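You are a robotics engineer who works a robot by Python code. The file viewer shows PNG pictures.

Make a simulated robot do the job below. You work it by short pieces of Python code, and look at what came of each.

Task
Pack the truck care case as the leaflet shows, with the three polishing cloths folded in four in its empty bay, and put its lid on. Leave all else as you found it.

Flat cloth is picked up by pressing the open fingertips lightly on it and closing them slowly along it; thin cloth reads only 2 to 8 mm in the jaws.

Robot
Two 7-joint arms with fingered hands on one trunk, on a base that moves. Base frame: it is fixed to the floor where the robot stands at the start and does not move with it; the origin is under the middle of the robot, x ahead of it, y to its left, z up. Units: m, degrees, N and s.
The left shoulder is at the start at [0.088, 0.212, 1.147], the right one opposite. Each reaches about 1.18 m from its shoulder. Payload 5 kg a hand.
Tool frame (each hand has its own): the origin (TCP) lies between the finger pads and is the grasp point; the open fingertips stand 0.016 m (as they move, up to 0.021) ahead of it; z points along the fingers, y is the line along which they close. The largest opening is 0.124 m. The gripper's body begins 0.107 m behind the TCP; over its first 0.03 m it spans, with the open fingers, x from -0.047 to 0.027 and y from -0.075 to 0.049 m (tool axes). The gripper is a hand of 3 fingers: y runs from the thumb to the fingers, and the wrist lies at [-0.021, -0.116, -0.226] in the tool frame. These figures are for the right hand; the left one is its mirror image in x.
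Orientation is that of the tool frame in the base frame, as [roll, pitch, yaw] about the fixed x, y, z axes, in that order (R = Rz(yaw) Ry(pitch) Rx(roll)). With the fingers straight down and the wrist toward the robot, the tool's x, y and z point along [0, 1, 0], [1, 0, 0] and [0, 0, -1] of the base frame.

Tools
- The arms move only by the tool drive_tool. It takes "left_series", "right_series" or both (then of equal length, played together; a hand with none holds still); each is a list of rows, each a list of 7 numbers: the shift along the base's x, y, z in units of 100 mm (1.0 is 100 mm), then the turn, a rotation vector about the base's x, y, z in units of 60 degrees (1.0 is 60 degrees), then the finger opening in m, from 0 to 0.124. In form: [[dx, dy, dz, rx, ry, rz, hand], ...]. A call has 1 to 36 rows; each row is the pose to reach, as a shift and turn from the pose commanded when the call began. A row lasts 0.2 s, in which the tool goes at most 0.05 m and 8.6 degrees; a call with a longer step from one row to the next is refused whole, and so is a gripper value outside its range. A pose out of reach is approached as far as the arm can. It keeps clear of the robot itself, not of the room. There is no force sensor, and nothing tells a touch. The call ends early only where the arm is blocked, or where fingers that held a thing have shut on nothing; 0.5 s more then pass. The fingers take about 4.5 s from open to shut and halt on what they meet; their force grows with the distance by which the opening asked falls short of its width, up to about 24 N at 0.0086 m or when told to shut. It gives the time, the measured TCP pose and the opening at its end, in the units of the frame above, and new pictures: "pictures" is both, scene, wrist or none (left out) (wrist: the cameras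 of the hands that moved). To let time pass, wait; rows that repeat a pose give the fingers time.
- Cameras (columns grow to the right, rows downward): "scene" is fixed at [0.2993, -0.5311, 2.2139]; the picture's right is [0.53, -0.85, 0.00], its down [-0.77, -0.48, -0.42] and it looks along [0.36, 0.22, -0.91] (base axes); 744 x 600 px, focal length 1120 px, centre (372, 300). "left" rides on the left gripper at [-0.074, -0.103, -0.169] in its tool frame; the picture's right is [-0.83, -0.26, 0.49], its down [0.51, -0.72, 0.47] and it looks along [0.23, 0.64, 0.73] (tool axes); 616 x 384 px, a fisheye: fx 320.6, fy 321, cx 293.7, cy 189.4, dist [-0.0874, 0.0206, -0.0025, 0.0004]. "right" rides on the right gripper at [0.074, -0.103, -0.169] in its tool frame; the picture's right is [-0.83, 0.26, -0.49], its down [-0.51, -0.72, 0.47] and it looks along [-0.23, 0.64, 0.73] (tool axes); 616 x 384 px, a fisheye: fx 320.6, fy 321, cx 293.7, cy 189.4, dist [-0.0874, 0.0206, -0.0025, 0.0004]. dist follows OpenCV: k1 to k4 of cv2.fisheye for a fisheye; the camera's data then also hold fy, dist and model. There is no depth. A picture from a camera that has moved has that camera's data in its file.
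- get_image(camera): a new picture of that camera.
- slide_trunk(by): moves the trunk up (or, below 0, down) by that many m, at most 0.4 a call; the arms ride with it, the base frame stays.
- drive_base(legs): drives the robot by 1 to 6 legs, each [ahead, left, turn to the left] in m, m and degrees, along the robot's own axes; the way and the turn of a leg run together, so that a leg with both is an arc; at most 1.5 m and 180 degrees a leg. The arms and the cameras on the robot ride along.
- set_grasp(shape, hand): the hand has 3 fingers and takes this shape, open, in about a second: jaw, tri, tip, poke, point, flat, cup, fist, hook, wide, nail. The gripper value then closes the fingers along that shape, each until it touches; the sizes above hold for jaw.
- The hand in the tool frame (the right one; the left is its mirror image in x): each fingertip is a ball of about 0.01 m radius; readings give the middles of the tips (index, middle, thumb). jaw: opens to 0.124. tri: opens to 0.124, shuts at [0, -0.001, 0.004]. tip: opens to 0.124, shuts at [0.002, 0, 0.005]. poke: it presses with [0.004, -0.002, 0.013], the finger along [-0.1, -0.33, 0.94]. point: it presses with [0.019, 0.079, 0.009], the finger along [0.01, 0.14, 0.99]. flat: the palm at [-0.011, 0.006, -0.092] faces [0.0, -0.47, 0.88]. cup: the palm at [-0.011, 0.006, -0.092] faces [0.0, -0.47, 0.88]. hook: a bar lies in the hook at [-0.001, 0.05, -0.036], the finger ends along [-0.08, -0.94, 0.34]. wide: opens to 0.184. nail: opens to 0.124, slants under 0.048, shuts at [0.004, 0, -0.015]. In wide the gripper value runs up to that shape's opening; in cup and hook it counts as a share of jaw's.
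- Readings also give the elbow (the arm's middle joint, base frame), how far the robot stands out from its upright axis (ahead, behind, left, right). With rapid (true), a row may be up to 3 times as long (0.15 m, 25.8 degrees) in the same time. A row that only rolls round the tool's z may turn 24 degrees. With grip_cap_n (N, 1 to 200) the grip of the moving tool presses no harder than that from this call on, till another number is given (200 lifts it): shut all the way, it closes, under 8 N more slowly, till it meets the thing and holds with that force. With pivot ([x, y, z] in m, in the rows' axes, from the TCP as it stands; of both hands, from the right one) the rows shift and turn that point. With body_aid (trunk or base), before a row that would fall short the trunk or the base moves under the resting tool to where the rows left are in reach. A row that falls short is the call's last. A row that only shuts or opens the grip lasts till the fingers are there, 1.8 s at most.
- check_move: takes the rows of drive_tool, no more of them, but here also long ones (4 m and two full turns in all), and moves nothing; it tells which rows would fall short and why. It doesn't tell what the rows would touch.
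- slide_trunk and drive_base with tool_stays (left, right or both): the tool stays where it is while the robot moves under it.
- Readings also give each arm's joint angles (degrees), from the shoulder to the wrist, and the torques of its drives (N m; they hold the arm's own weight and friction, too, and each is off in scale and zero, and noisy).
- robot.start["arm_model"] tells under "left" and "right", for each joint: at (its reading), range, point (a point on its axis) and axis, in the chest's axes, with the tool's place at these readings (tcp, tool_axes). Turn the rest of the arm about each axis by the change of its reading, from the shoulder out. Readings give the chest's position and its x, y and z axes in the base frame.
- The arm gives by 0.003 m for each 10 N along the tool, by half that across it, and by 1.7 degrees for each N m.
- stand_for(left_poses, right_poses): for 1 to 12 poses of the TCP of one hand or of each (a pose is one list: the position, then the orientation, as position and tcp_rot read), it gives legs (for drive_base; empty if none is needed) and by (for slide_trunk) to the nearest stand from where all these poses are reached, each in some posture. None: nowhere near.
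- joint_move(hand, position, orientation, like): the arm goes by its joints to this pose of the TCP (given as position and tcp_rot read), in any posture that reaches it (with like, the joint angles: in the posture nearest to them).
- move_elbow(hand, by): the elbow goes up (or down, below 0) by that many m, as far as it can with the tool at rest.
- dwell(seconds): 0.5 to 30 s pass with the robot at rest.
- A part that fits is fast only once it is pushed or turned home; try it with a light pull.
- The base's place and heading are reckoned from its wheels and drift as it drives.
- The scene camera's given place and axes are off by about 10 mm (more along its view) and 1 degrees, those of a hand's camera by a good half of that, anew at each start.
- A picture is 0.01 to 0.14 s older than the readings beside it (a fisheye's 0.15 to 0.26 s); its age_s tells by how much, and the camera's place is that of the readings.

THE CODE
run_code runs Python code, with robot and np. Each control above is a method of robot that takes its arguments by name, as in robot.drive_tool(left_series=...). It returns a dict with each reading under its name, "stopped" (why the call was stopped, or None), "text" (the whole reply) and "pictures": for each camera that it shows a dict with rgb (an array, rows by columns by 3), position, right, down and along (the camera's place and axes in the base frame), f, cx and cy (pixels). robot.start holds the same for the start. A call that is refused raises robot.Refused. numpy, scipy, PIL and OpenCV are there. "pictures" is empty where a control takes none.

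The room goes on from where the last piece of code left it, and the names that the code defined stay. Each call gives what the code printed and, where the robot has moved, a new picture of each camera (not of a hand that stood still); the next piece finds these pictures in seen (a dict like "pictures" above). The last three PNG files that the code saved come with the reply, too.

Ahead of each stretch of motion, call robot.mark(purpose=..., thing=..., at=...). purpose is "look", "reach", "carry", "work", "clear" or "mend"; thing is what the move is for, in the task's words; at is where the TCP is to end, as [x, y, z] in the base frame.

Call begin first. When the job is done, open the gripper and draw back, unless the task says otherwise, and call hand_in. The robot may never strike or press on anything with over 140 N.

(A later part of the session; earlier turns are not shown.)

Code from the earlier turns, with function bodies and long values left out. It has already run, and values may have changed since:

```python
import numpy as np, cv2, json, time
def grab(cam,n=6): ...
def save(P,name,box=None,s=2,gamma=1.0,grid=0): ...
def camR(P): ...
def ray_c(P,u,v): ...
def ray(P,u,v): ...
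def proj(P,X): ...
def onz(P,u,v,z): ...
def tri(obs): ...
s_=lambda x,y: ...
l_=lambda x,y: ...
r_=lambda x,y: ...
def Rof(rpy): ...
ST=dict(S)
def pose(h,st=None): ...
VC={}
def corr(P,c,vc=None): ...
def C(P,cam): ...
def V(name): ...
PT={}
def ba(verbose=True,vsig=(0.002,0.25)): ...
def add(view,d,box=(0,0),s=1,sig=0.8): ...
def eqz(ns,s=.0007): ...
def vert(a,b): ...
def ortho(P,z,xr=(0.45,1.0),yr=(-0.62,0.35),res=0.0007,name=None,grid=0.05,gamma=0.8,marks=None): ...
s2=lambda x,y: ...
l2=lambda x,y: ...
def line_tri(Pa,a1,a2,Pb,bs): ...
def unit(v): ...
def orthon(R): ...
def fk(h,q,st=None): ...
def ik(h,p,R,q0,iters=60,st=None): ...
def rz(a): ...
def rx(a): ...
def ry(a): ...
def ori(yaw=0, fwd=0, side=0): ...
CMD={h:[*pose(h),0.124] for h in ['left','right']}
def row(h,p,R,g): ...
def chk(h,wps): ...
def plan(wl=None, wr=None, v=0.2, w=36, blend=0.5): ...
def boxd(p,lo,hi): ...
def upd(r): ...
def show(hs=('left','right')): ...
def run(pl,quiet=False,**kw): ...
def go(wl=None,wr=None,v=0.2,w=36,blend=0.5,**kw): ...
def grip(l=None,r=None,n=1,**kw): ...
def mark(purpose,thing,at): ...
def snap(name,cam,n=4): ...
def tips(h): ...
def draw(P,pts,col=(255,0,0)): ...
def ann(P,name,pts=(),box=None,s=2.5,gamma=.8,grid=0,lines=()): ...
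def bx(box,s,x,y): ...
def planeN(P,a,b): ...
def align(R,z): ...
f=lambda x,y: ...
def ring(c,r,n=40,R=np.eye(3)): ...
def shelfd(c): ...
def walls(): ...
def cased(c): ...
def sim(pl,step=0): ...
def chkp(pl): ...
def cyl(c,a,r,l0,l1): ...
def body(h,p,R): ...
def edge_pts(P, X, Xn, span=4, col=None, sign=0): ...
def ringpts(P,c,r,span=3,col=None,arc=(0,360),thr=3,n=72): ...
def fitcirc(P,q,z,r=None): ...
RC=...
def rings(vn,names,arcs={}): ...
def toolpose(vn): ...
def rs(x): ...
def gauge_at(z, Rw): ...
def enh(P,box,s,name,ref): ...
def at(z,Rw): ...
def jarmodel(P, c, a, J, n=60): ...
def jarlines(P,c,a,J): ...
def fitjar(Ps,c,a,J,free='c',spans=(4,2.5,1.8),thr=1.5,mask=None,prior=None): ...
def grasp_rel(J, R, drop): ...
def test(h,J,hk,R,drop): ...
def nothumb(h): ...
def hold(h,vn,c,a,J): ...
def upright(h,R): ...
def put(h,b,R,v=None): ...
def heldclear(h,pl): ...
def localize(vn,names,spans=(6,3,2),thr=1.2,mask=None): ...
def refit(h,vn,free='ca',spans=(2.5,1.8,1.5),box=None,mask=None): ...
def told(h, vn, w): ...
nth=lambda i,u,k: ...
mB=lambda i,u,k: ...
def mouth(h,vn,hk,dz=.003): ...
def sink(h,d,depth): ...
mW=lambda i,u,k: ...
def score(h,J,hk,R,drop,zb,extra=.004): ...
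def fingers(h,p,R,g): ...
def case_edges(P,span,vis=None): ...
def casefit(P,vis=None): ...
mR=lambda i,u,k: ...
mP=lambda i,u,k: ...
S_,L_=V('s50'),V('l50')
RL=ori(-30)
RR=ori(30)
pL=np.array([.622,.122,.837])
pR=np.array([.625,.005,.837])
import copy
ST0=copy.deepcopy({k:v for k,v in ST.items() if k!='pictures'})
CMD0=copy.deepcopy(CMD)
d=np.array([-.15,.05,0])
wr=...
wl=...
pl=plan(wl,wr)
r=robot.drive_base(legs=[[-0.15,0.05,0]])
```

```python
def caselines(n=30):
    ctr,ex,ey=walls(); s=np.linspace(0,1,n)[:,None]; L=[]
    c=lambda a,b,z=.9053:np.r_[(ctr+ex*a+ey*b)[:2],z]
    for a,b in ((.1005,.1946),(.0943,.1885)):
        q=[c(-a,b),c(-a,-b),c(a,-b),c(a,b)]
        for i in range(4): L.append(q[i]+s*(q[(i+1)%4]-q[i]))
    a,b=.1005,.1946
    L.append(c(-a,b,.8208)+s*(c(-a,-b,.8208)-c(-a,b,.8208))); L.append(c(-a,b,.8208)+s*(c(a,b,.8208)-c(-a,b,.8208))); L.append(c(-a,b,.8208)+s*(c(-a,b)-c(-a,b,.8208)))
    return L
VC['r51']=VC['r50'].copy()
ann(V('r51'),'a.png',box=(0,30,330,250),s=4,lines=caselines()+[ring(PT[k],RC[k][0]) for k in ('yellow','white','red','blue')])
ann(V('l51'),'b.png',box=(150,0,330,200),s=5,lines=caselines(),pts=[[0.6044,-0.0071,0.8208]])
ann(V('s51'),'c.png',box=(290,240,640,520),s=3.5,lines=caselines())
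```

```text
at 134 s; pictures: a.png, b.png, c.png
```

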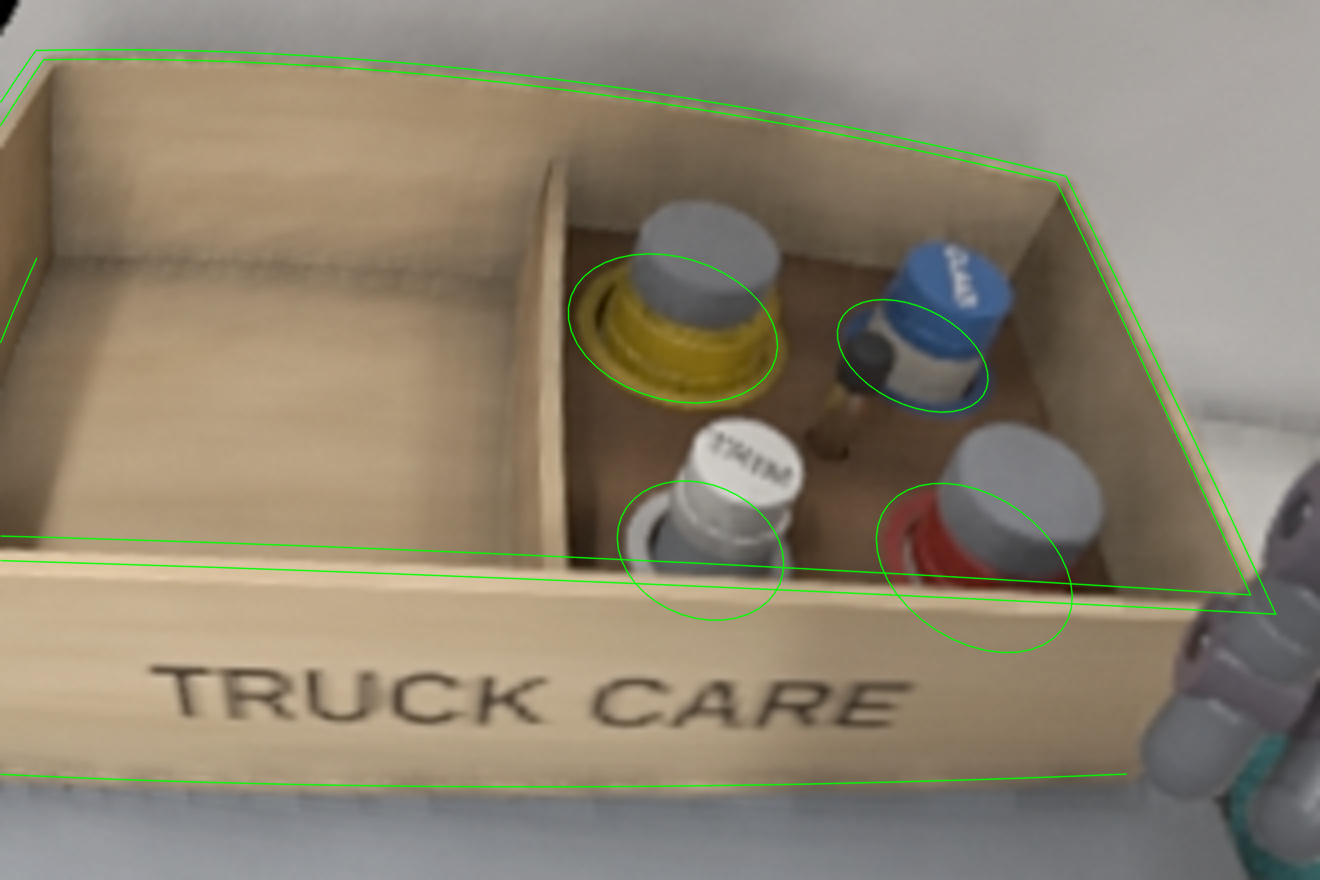

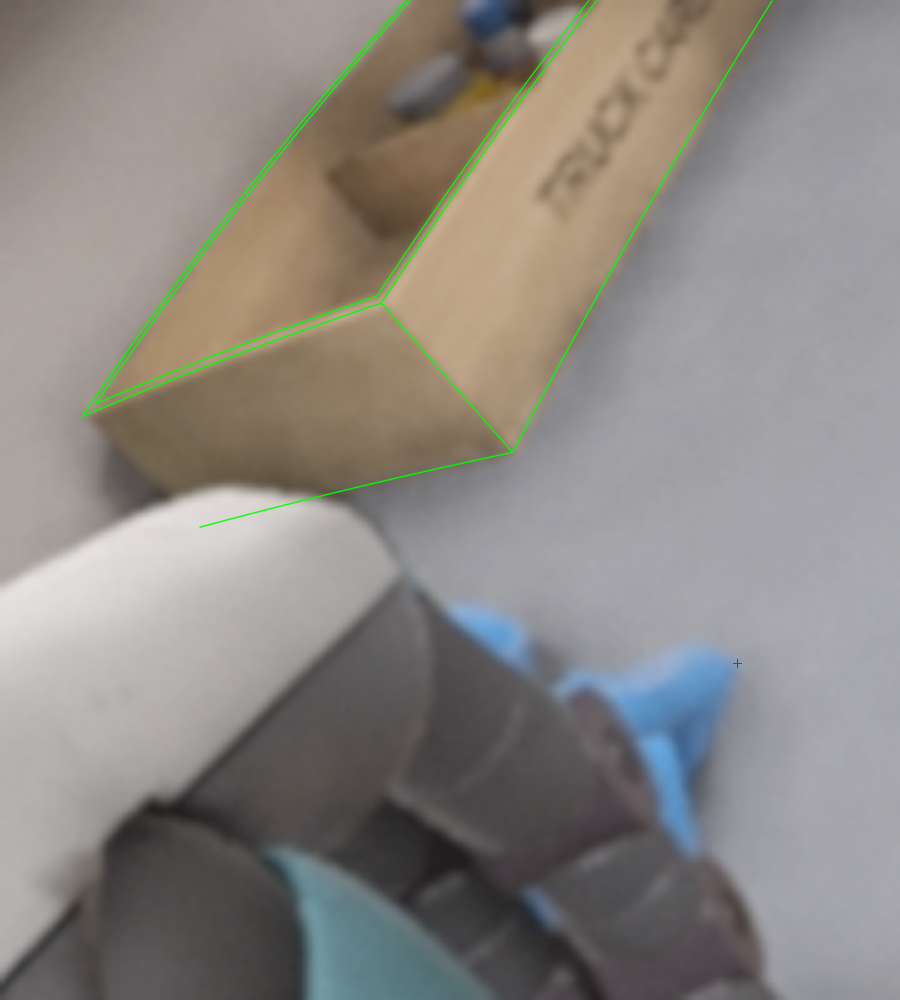

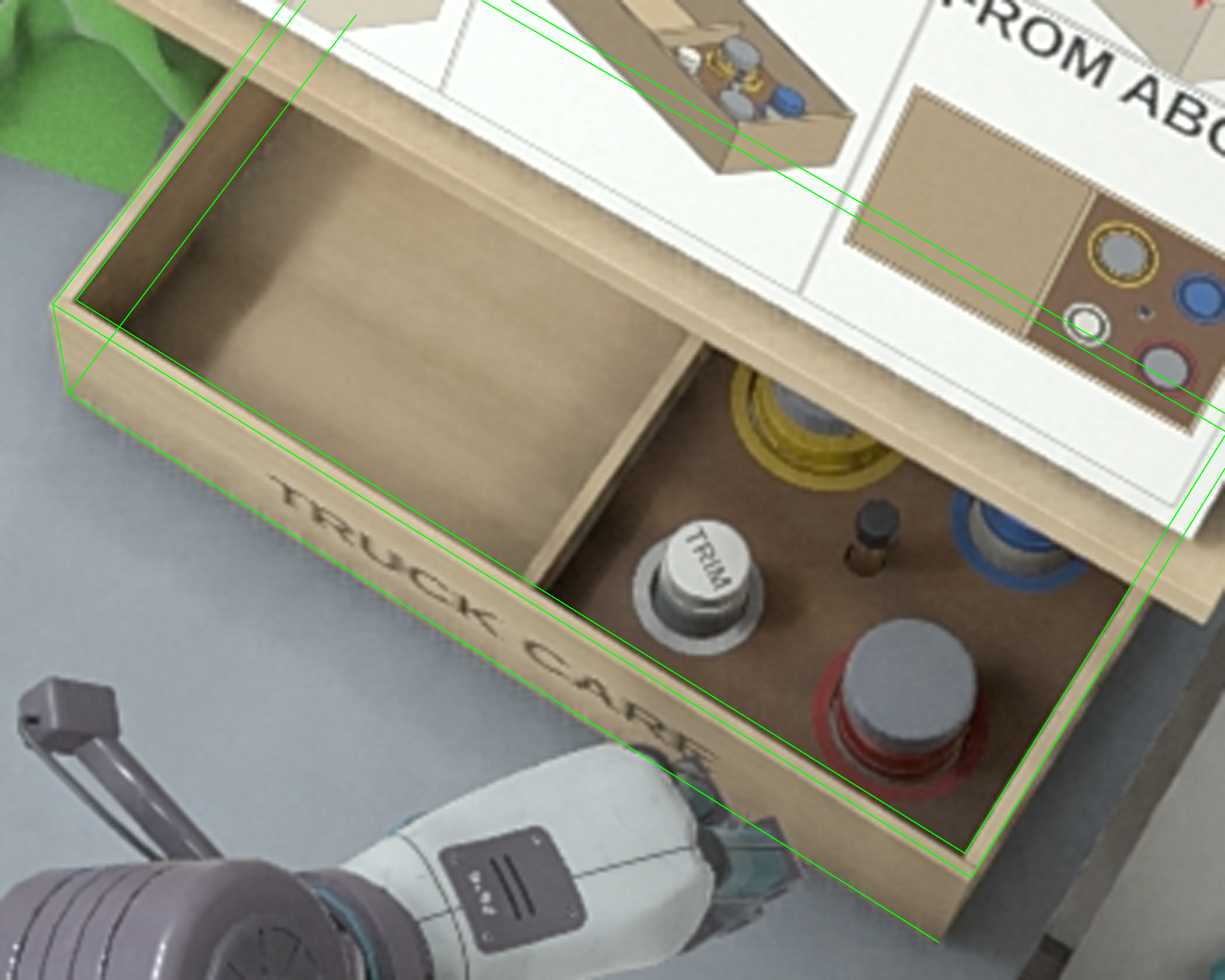

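```python
OFF={'left':np.array([.001,.001,0]),'right':np.array([.005,.008,0])}
def pinchpose(h,corner,yaw,g,inset=.004,z=.837):
    d=np.array([np.cos(np.radians(yaw)),np.sin(np.radians(yaw)),0])
    p=np.r_[corner[:2],z]+d*(inset+g/2+.0105)-OFF[h]; return p,ori(yaw)
pL,RL=pinchpose('left',np.array([.6005,.137]),-33,.032); pR,RR=pinchpose('right',np.array([.6044,-.007]),30,.032)
print(pL,pR)
wr=[([.615,-.09,.945],ori(22,0,0),.032),(pR+[-.004,-.004,.065],RR,.032)]
wl=[([.585,.15,.935],ori(-38),.032),(pL+[-.004,.004,.065],RL,.032)]
pl=plan(wl,wr,v=.22); sim(pl)
mark('reach','near corners of the blue cloth',pR)
run(pl)
snap('s52','scene',4); snap('r52','right',4); snap('l52','left',4)
VC['r52']=np.r_[OFF['right'],0,0,0]; VC['l52']=np.r_[OFF['left'],0,0,0]
def tipsat(h,p,R,g):
    sx=1 if h=='right' else -1; y=g/2+.0095
    return p+np.array([[.0123*sx,y,.016],[-.0123*sx,y,.016],[0,-y-.001,.016]])@R.T
ann(V('r52'),'a.png',box=(150,130,400,384),s=4,pts=list(tipsat('right',pR+OFF['right'],RR,.032))+[[0.6044,-0.0071,0.8208],[0.6005,0.1371,0.8219]])
ann(V('l52'),'b.png',box=(230,130,480,384),s=4,pts=list(tipsat('left',pL+OFF['left'],RL,.032))+[[0.6044,-0.0071,0.8208],[0.6005,0.1371,0.8219]])
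```

```text
[0.6251 0.1194 0.837 ] [0.6258 0.0002 0.837 ]
left 14 rows; clear shelf 0.171 case 0.246 fingers-case 0.225 table 0.136; ik err 0.0002; max dq 2 [114.  45. -82. 108.  66. -61.  33.]
right 14 rows; clear shelf 0.142 case 0.136 fingers-case 0.078 table 0.136; ik err 0.0001; max dq 4 [ 91.  35. -52. 108.  52. -81.  27.]
 hands apart: min 0.033 at row 13, end 0.033
t 137.0 chest [-0.0809, 0.0504, 1.163]
left pos [0.6203 0.1239 0.9022] dev mm [-0.8  0.5  0.2] deg [0.1 0.3 0.1] grip 0.0323 q [114.2, 45.2, -81.8, 107.5, 65.8, -62.0, 33.1] elbow [0.296, 0.576, 1.103] tau [35.47, 3.52, 22.57, 1.96, -0.54, 0.95, -0.27]
right pos [ 0.6209 -0.0031  0.9026] dev mm [-0.9  0.7  0.6] deg [-0.   0.1 -0.1] grip 0.0343 q [91.3, 34.8, -51.4, 107.6, 52.1, -81.6, 27.0] elbow [0.2949, -0.4122, 0.9568] tau [43.8, 5.5, 20.47, 4.59, -0.4, 1.48, -0.31]
at 137 s; pictures: scene, right, left, a.png, b.png
```

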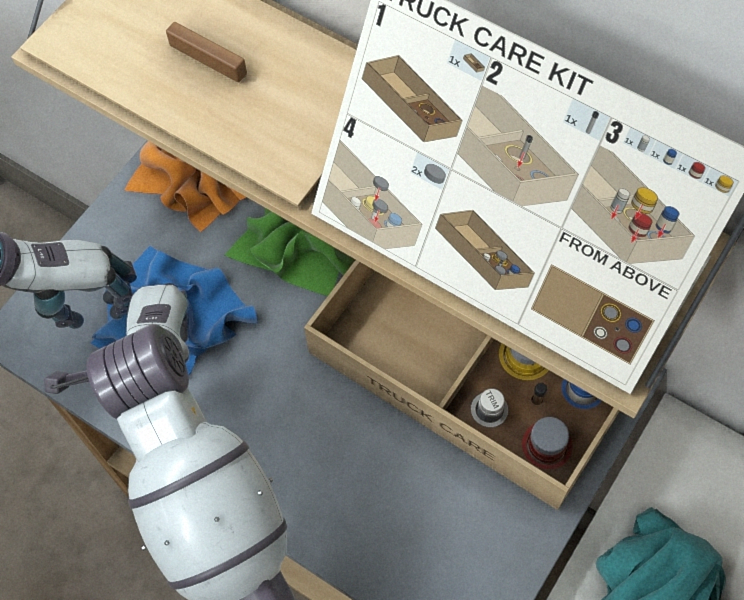

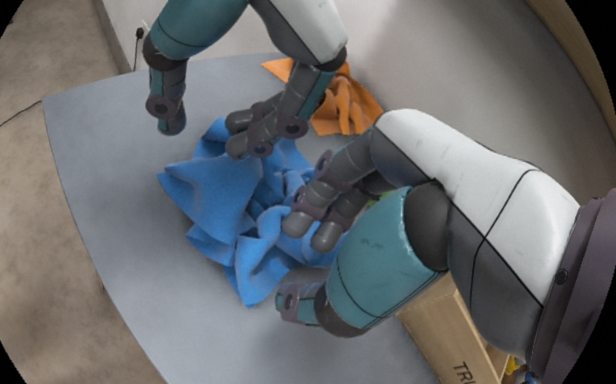

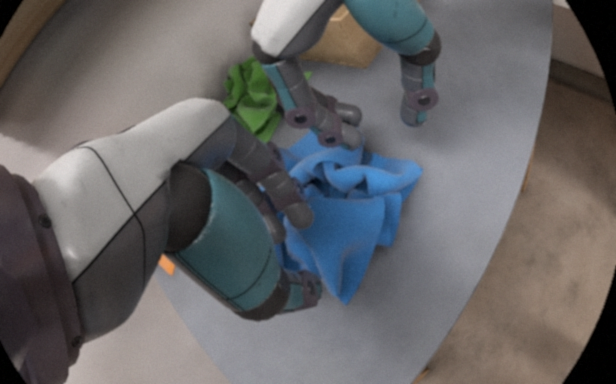

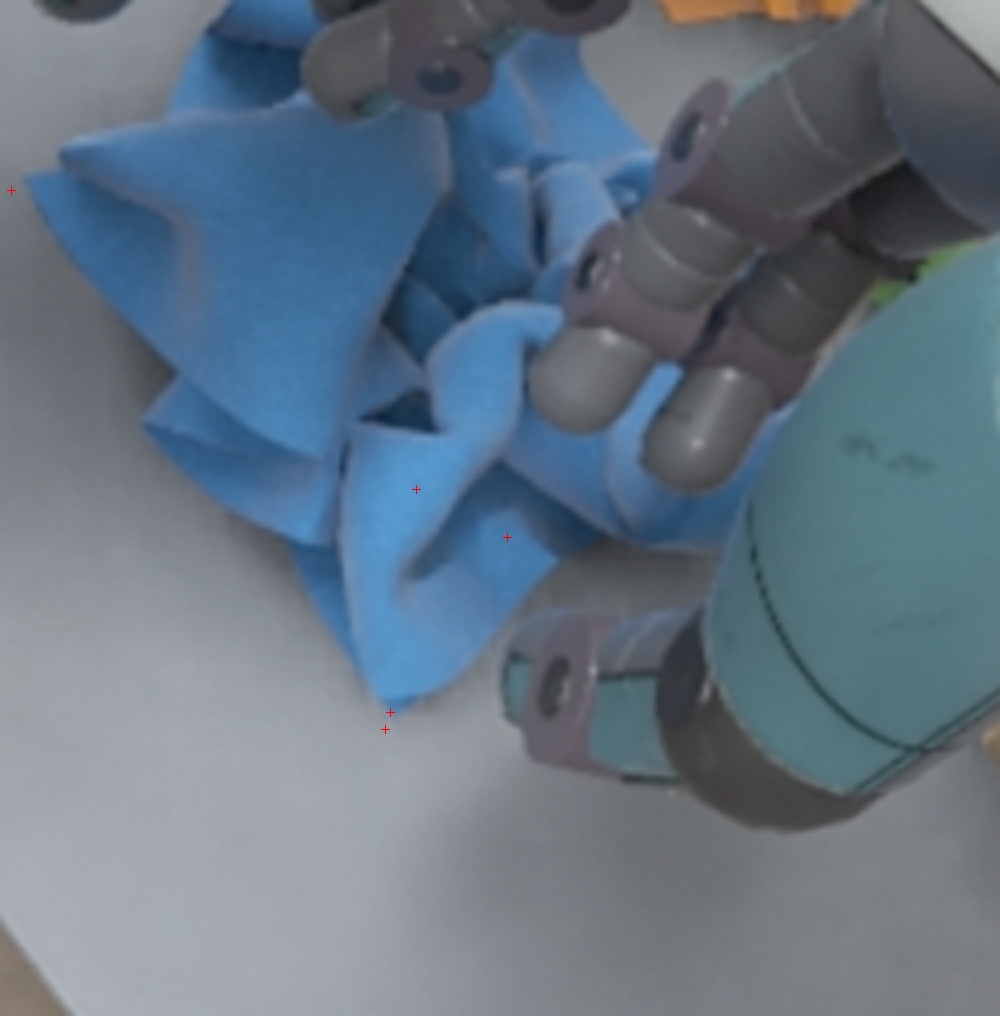

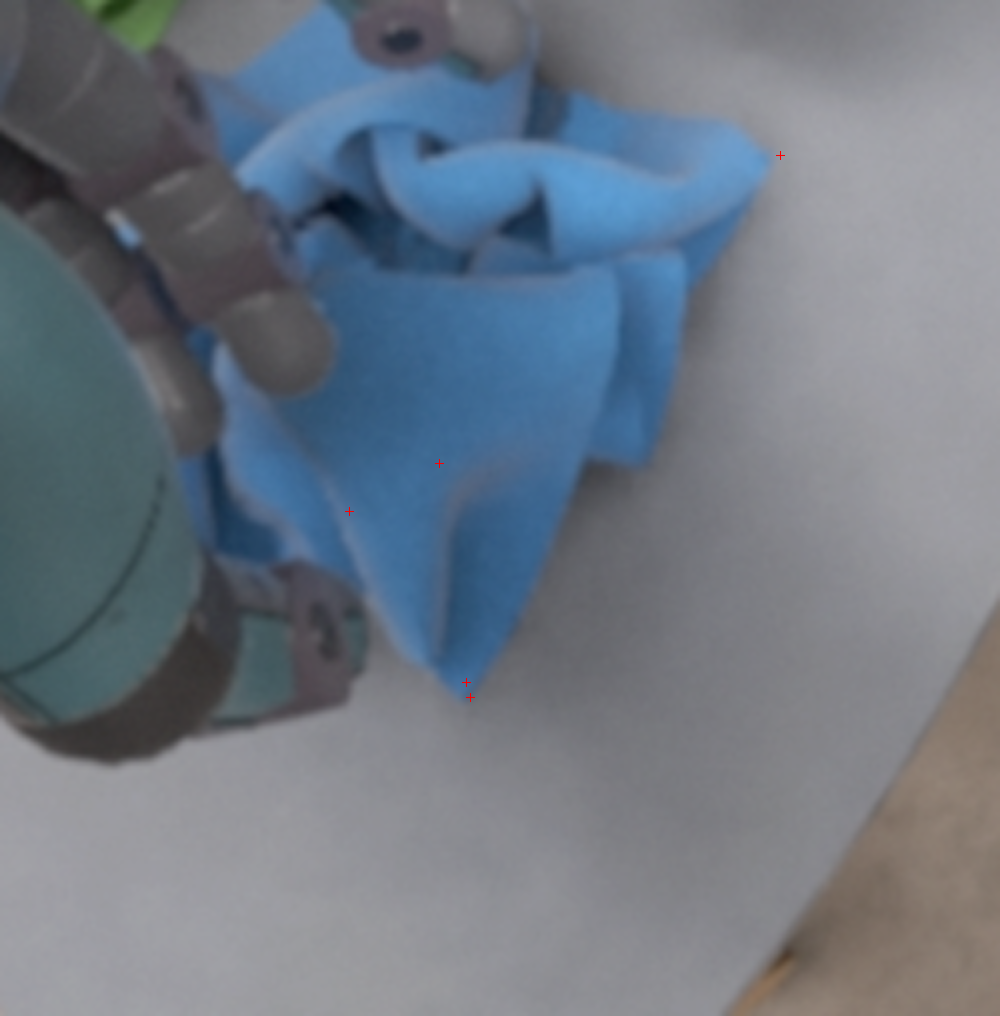

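```python
X=onz(V('r52'),150+400/4-.5,130+714/4-.5,.8215); print(X, onz(V('r52'),150+28/4-.5,130+177/4-.5,.822), onz(V('l52'),230+470/4-.5,130+698/4-.5,.822))
OFF['right']=OFF['right']-np.r_[(X-[.6044,-.0071,0])[:2],0]; print(OFF)
pL,RL=pinchpose('left',np.array([.6005,.137]),-33,.028,inset=.003,z=.8375); pR,RR=pinchpose('right',np.array([.6044,-.007]),22,.026,inset=.002,z=.8375)
pl=plan([(pL+[0,0,.02],RL,.028,.08),(pL,RL,.028,.04)],[(pR+[0,0,.02],RR,.026,.08),(pR,RR,.026,.04)],blend=.3); sim(pl)
mark('reach','near corners of the blue cloth',pR)
run(pl)
snap('r53','right',3); snap('l53','left',3)
save(V('r53'),'a.png',box=(130,80,420,384),s=3.3); save(V('l53'),'b.png',box=(200,80,490,384),s=3.3)
```

```text
[ 0.6092 -0.0064  0.8215] [0.6059 0.1386 0.822 ] [0.6006 0.1372 0.822 ]
{'left': array([0.001, 0.001, 0.   ]), 'right': array([0.0002, 0.0073, 0.    ])}
left 7 rows; clear shelf 0.172 case 0.231 fingers-case 0.219 table 0.072; ik err 0.0002; max dq 1 [110.  45. -84. 106.  60. -58.  34.]
right 7 rows; clear shelf 0.169 case 0.130 fingers-case 0.132 table 0.072; ik err 0.0002; max dq 3 [ 87.  34. -54. 107.  43. -79.  34.]
 hands apart: min 0.034 at row 0, end 0.038
t 138.9 chest [-0.081, 0.0503, 1.1635]
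left pos [0.622  0.1212 0.8378] dev mm [-0.6  0.2  0.3] deg [0.2 0.3 0.1] grip 0.0288 q [110.1, 44.6, -84.4, 106.2, 60.8, -57.6, 34.3] elbow [0.295, 0.5721, 1.075] tau [34.65, 3.89, 22.31, 3.16, -0.45, 1.21, -0.34]
right pos [ 0.6274 -0.0044  0.8383] dev mm [-0.4  0.4  0.8] deg [-0.   0.1  0.1] grip 0.0249 q [86.6, 34.2, -53.5, 106.8, 43.3, -79.6, 34.2] elbow [0.2801, -0.407, 0.9261] tau [42.07, 6.08, 19.62, 5.82, -0.58, 1.46, -0.28]
at 139 s; pictures: scene, right, left, a.png, b.png
```

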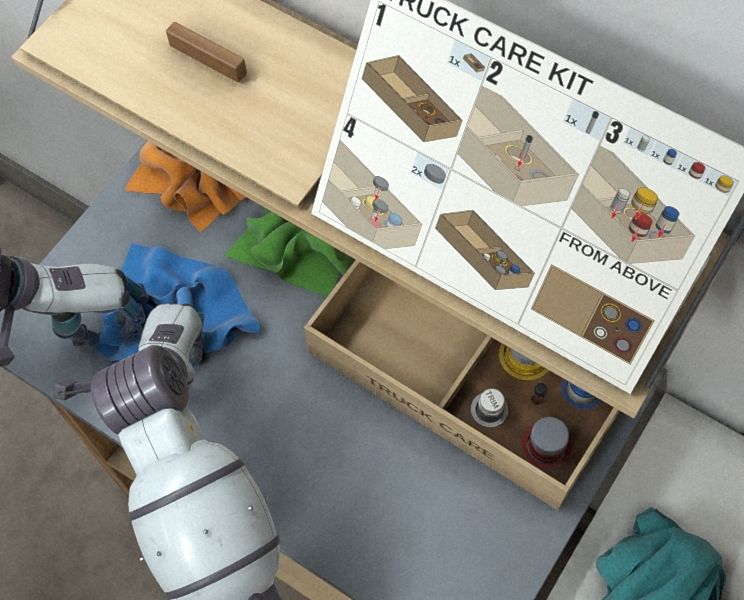

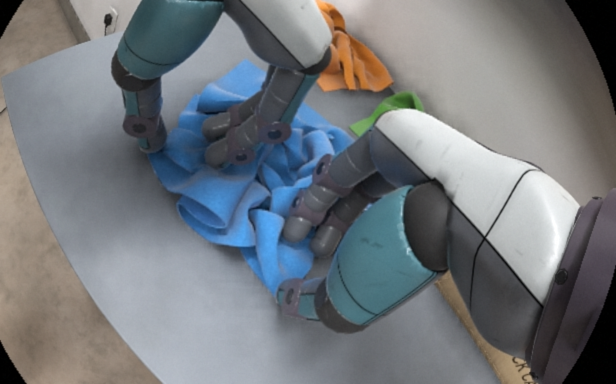

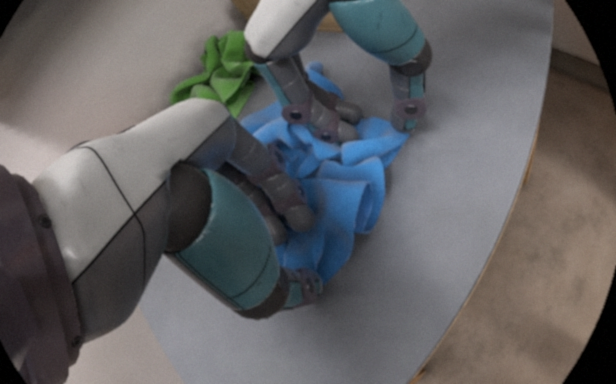

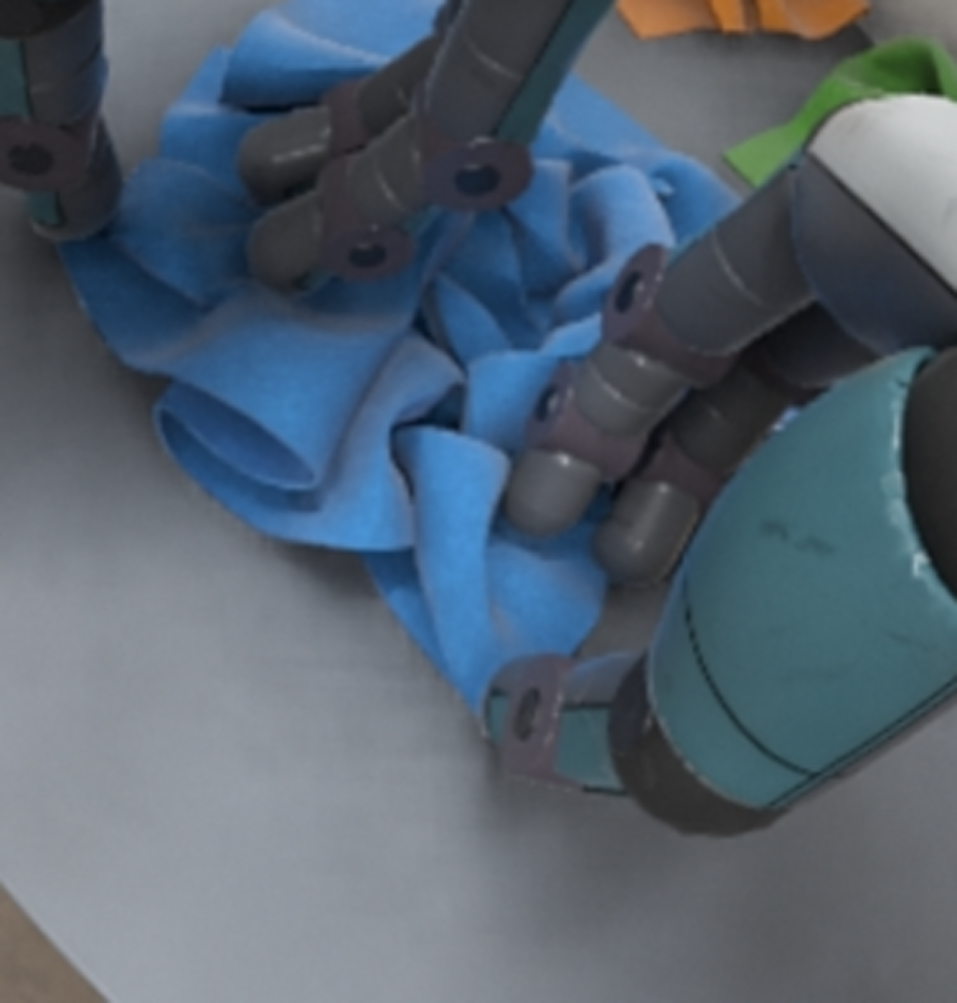

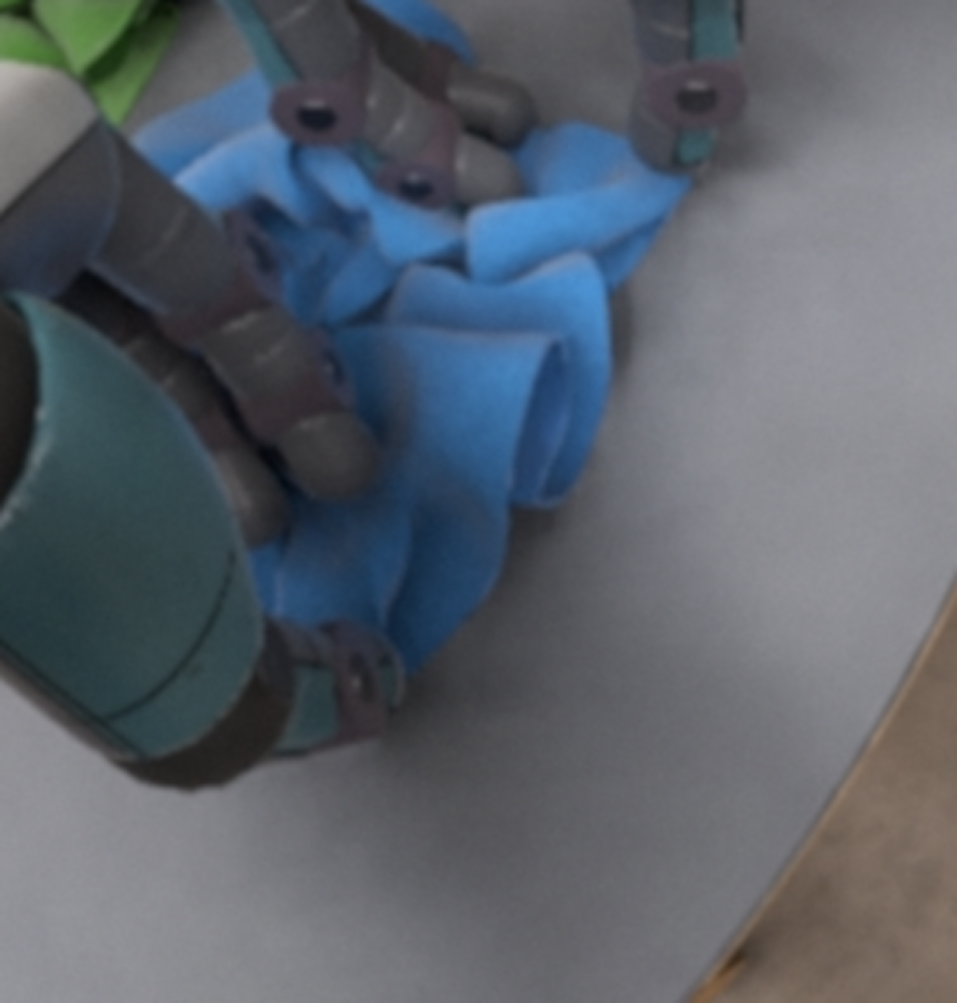

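```python
mark('work','pinch the near corners of the blue cloth',pR-[0,0,.0015])
dz=np.array([0,0,.0015])
gs=[.024,.02,.016,.012,.008,.004,0,0,0]
pl={'left':[(pL-dz,RL,g) for g in gs],'right':[(pR-dz,RR,min(g,.022)) for g in gs]}
run(pl,grip_cap_n=15)
print(ST['left_fingertips'],ST['right_fingertips'])
snap('r54','right',3); snap('l54','left',3)
save(V('r54'),'a.png',box=(130,80,420,384),s=3.3); save(V('l54'),'b.png',box=(200,80,490,384),s=3.3)
```

```text
t 141.2 chest [-0.0812, 0.0504, 1.1635]
left pos [0.622  0.1211 0.8369] dev mm [-0.6  0.1  0.9] deg [0.2 0.3 0.1] grip 0.0099 q [110.0, 44.6, -84.4, 106.2, 60.6, -57.5, 34.3] elbow [0.295, 0.5721, 1.075] tau [34.96, 5.18, 23.51, 2.09, -0.64, 1.05, -0.2]
right pos [ 0.6272 -0.0045  0.8375] dev mm [-0.6  0.3  1.5] deg [ 0.  -0.   0.1] grip 0.0071 q [86.5, 34.3, -53.5, 106.8, 43.2, -79.5, 34.2] elbow [0.2791, -0.4079, 0.9259] tau [41.76, 5.97, 18.78, 5.64, -0.41, 1.12, -0.28]
[[-0.0123, 0.0126, 0.0039], [0.0134, 0.0099, 0.0032], [-0.0009, -0.0068, 0.0015]] [[0.012, 0.011, 0.0034], [-0.0124, 0.01, 0.0033], [0.0003, -0.0077, 0.0011]]
at 141 s; pictures: scene, right, left, a.png, b.png
```

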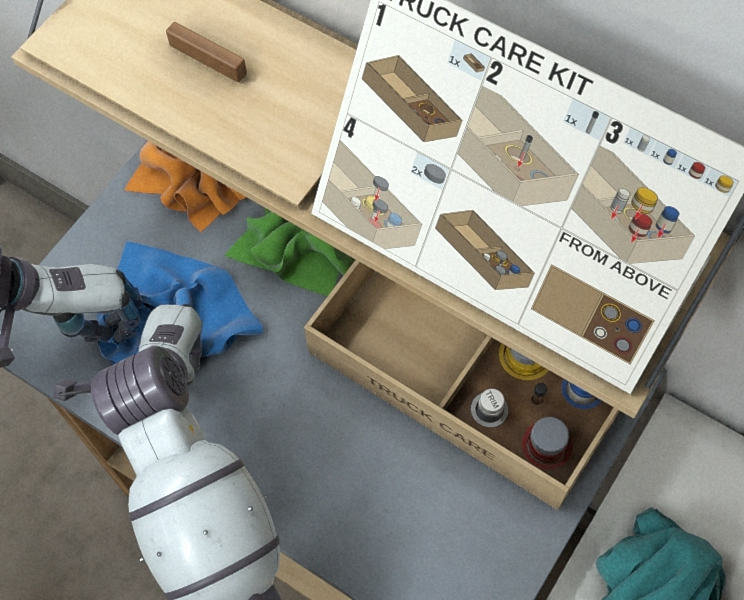

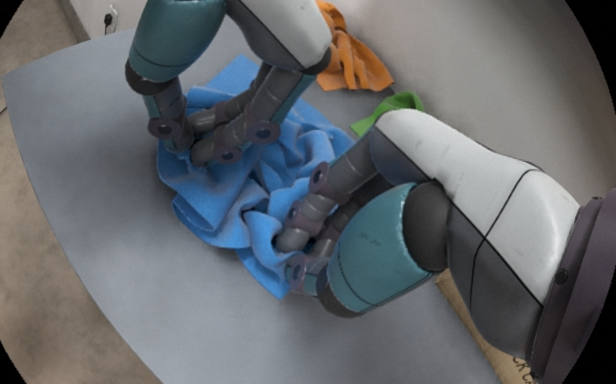

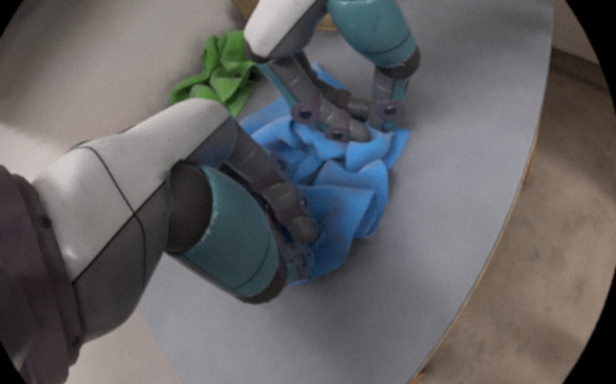

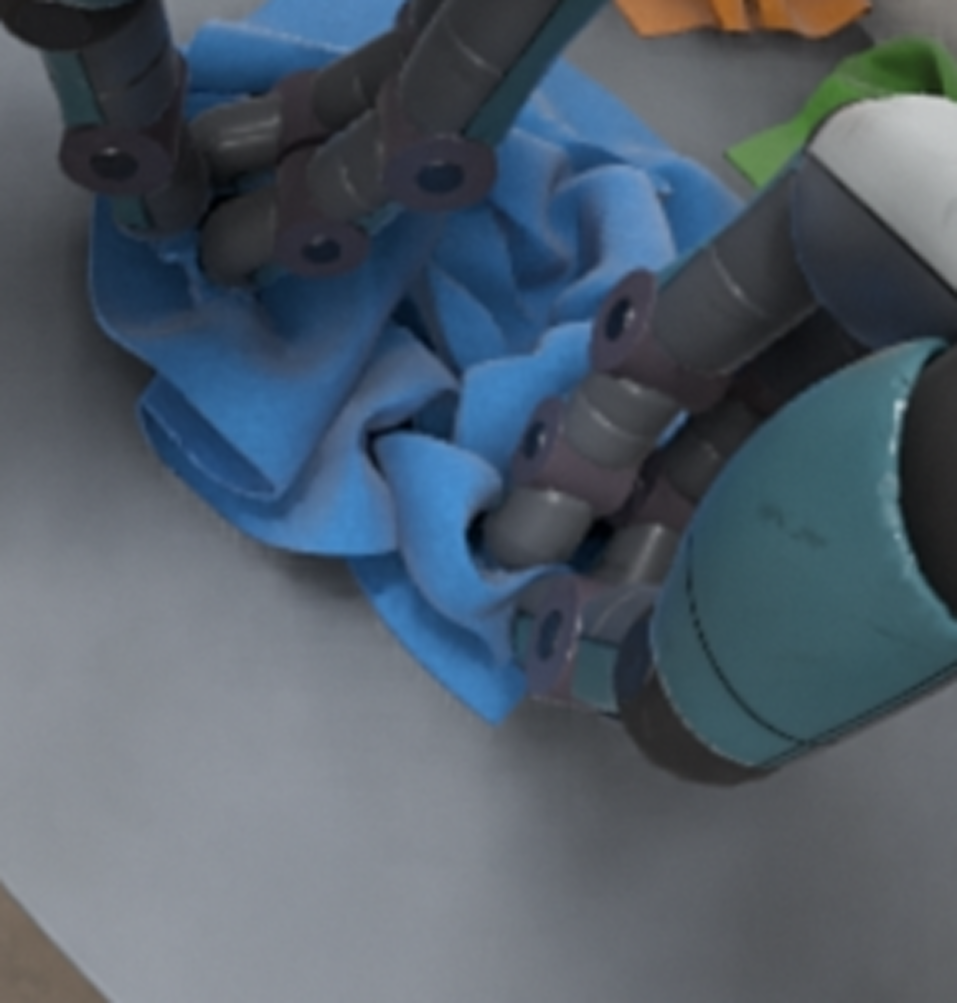

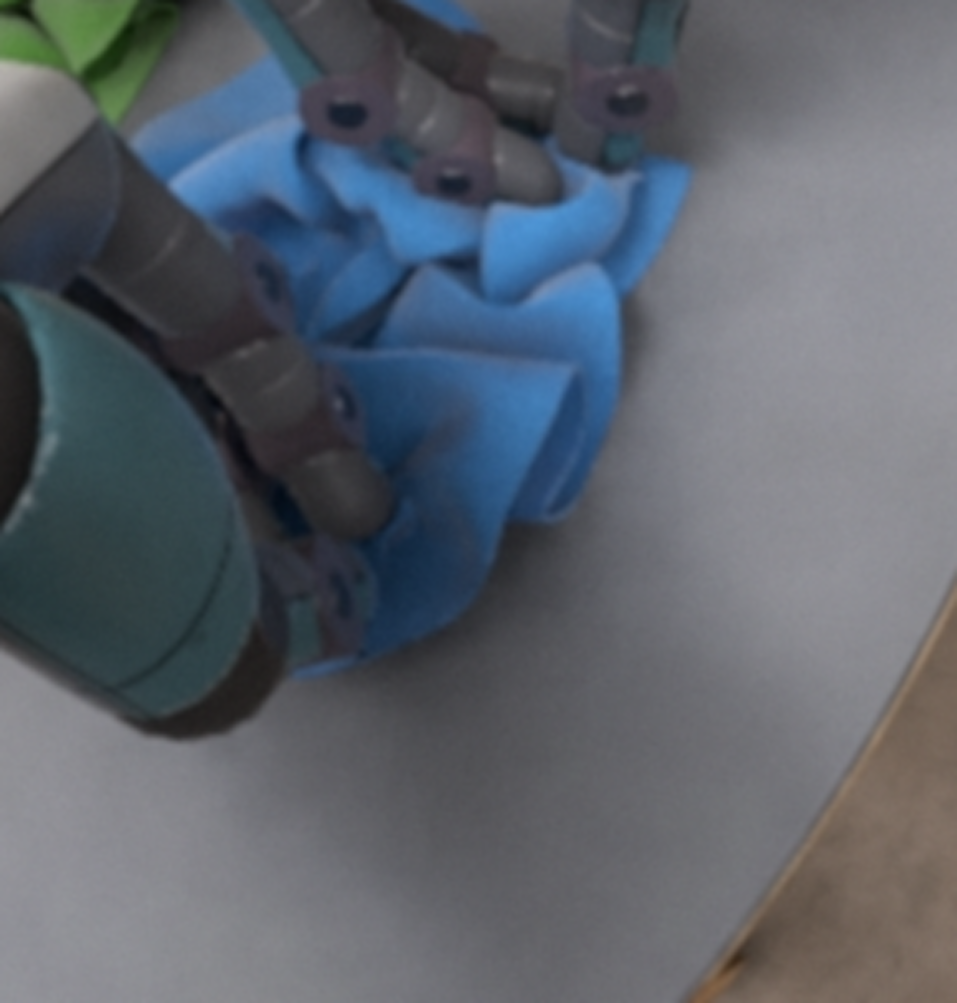

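```python
wl=[(pL+[-.004,.003,.03],None,None,.08),([.585,.165,1.02],ori(-25,8),None)]
wr=[(pR+[-.004,-.003,.03],None,None,.08),([.585,-.025,1.02],ori(25,8),None)]
pl=plan(wl,wr,v=.15); sim(pl)
mark('work','lift and spread the blue cloth',[.585,-.025,1.02])
run(pl)
snap('r55','right',3); snap('l55','left',3); snap('s55','scene',3)
save(V('r55'),'a.png',s=2); save(V('l55'),'b.png',s=2)
```

```text
left 10 rows; clear shelf 0.143 case 0.232 fingers-case 0.219 table 0.074; ik err 0.0001; max dq 2 [120.  54. -77. 119.  64. -66.  44.]
right 10 rows; clear shelf 0.138 case 0.131 fingers-case 0.133 table 0.074; ik err 0.0001; max dq 2 [ 95.  39. -45. 118.  52. -87.  35.]
 hands apart: min 0.038 at row 0, end 0.112
t 143.7 chest [-0.0813, 0.0505, 1.1636]
left pos [0.5839 0.1653 1.0202] dev mm [-1.1  0.3  0.2] deg [-0.1  0.   0.1] grip 0.0085 q [119.5, 53.7, -76.3, 119.0, 63.7, -66.6, 44.3] elbow [0.2489, 0.626, 1.144] tau [33.34, 0.92, 22.09, -1.71, -0.88, 0.93, -0.33]
right pos [ 0.5843 -0.0245  1.021 ] dev mm [-0.7  0.5  1. ] deg [ 0.1 -0.2 -0.1] grip 0.0049 q [95.2, 38.8, -45.4, 118.5, 52.4, -87.0, 35.8] elbow [0.291, -0.442, 0.9949] tau [41.83, 6.16, 19.18, 1.6, -0.67, 1.5, -0.29]
at 144 s; pictures: scene, right, left, a.png, b.png
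```

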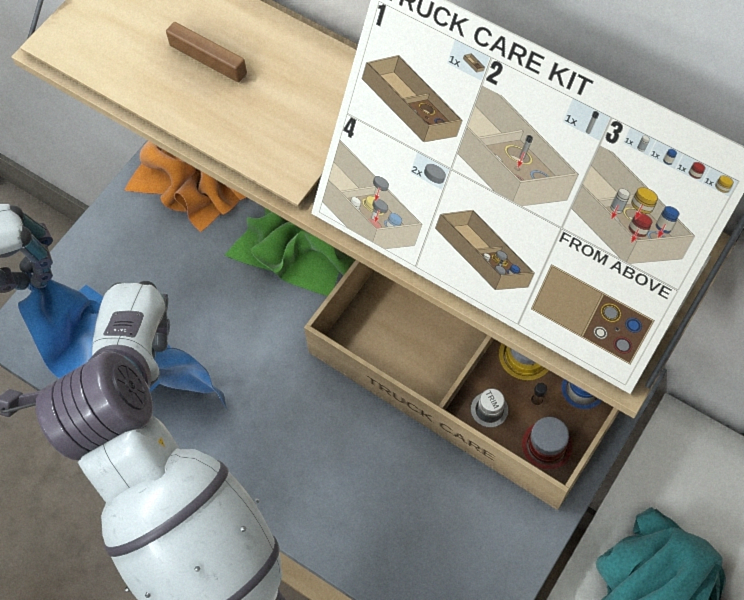

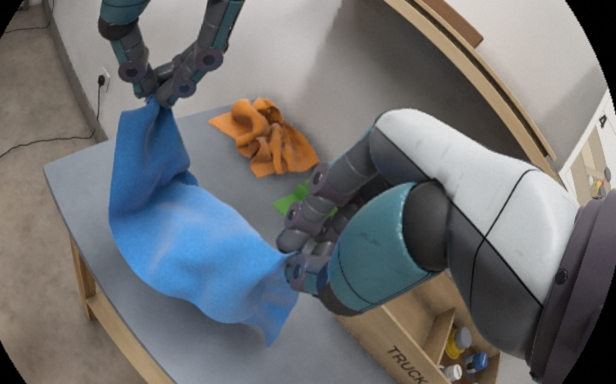

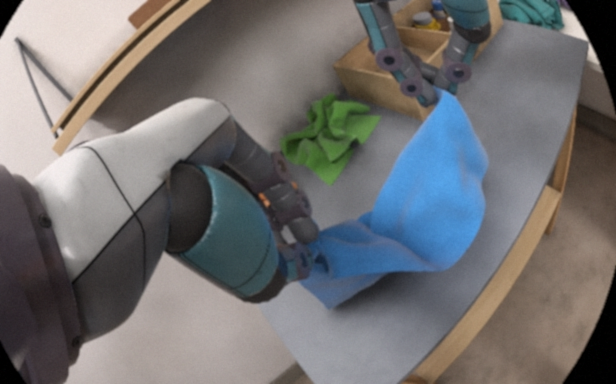

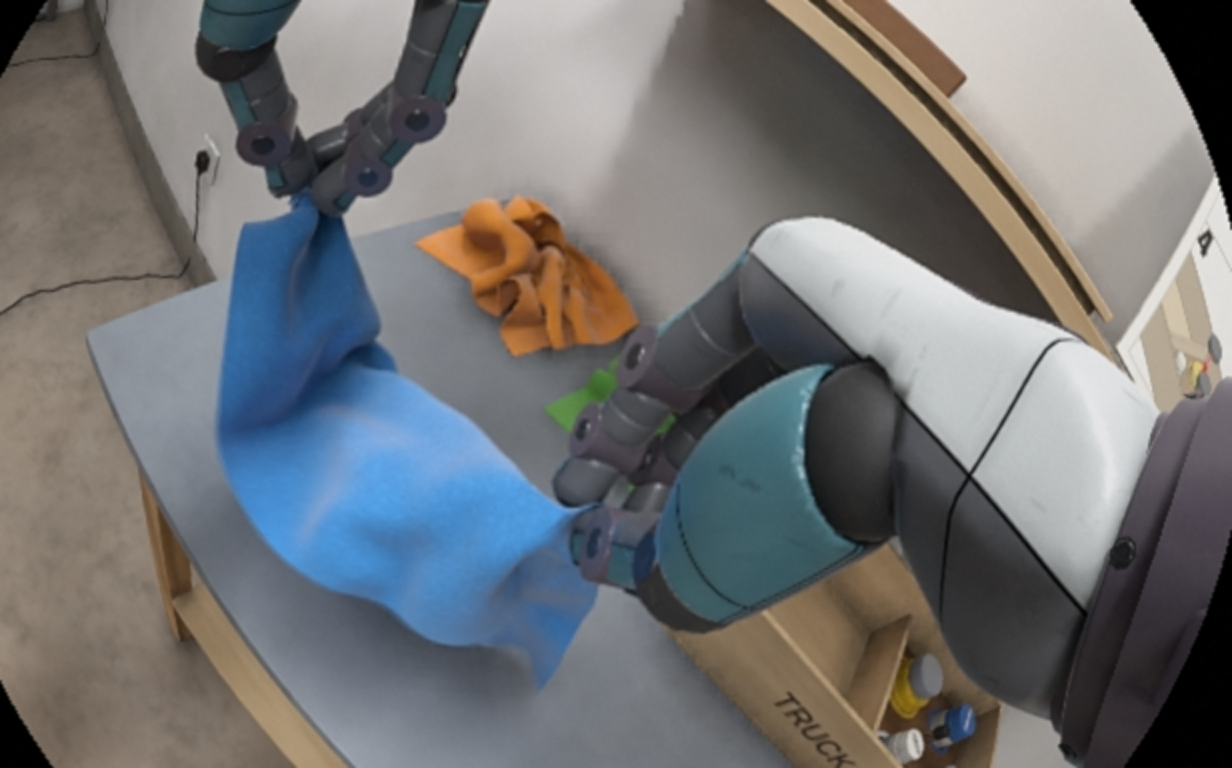

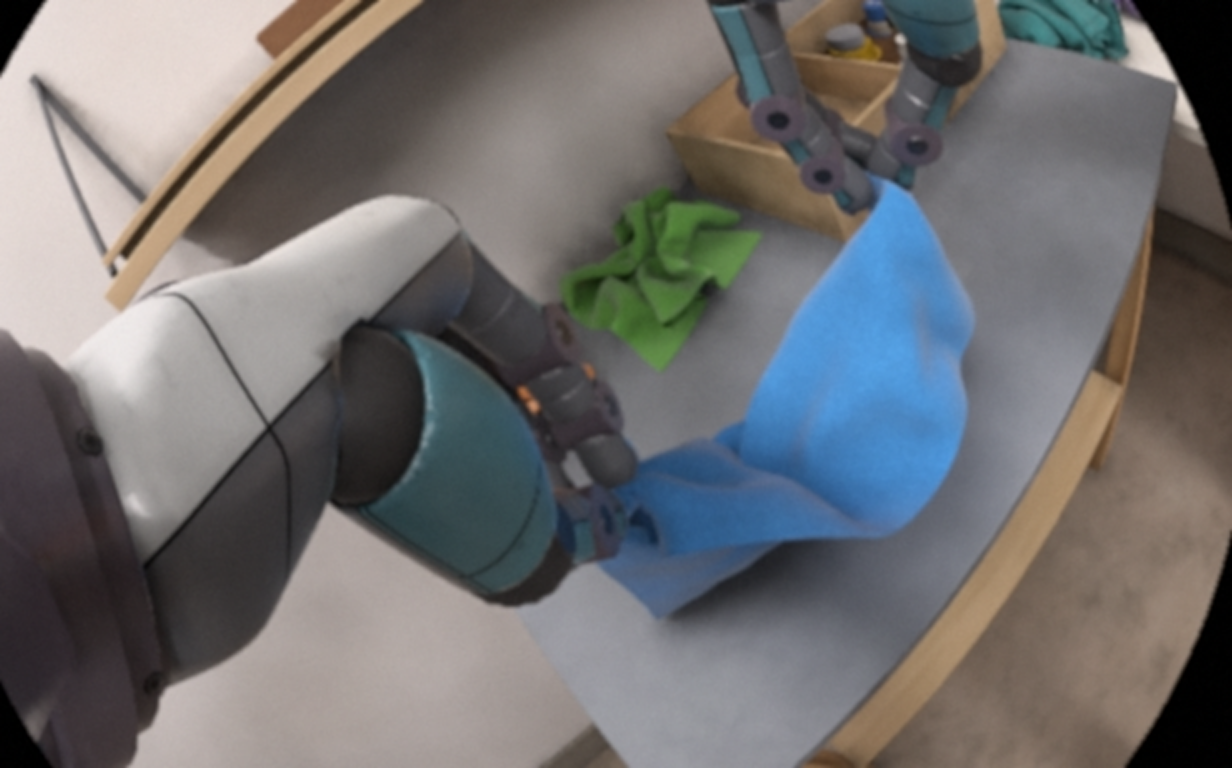

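```python
for n in ('55',):
    VC['r'+n]=np.r_[OFF['right'],0,0,0]; VC['l'+n]=np.r_[OFF['left'],0,0,0]
R_,L_,S_=V('r55'),V('l55'),V('s55')
print(onz(R_,270,344,.823),onz(S_,224,402,.823),onz(L_,330,309,.823))
def curve3(A,pa,B,pb):
    # points pa in view A matched to the polyline pb in view B by epipolar distance
    pb=np.array(pb,float); t=np.linspace(0,len(pb)-1,300); q=np.stack([np.interp(t,np.arange(len(pb)),pb[:,k]) for k in range(2)],1)
    rb=[ray(B,*x) for x in q]; out=[]
    for u in pa:
        o,d=ray(A,*u); e=np.array([(ob-o)@unit(np.cross(d,db)) for ob,db in rb]); idx=np.where(e[:-1]*e[1:]<=0)[0]
        out.append([tri([(A,*u),(B,*q[i])])[0].round(3) for i in idx])
    return out
pa=np.array([(243,222),(232,290),(222,360),(219,430),(235,495),(280,555),(330,590),(385,607),(440,642),(500,645)])/2
pb=np.array([(668,553),(760,543),(870,537),(930,500),(965,420),(960,370),(972,320),(945,250),(910,195)])/2
for u,x in zip(pa,curve3(R_,pa,L_,pb)): print(u,x)
save(R_,'a.png',box=(90,70,330,360),s=4,grid=20); save(L_,'b.png',box=(270,70,510,330),s=4,grid=20); save(S_,'c.png',box=(0,220,250,430),s=4,grid=20)
```

```text
[ 0.629  -0.0861  0.823 ] [ 0.6235 -0.0703  0.823 ] [0.6512 0.1974 0.823 ]
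[121.5 111. ] [array([0.555, 0.157, 1.006]), array([0.495, 0.078, 1.093])]
[116. 145.] [array([0.543, 0.137, 0.992]), array([0.494, 0.075, 1.077])]
[111. 180.] [array([0.531, 0.12 , 0.975]), array([0.495, 0.075, 1.053])]
[109.5 215. ] [array([0.518, 0.1  , 0.964]), array([0.497, 0.075, 1.019])]
[117.5 247.5] []
[140.  277.5] []
[165. 295.] [array([0.587, 0.049, 0.773]), array([0.529, 0.031, 0.931])]
[192.5 303.5] [array([0.728, 0.027, 0.503]), array([0.543, 0.012, 0.931])]
[220. 321.] [array([ 1.179, -0.109, -0.425]), array([ 0.552, -0.014,  0.929])]
[250.  322.5] [array([-1.293,  0.468,  4.339]), array([ 0.567, -0.031,  0.94 ])]
at 144 s; pictures: a.png, b.png, c.png
```

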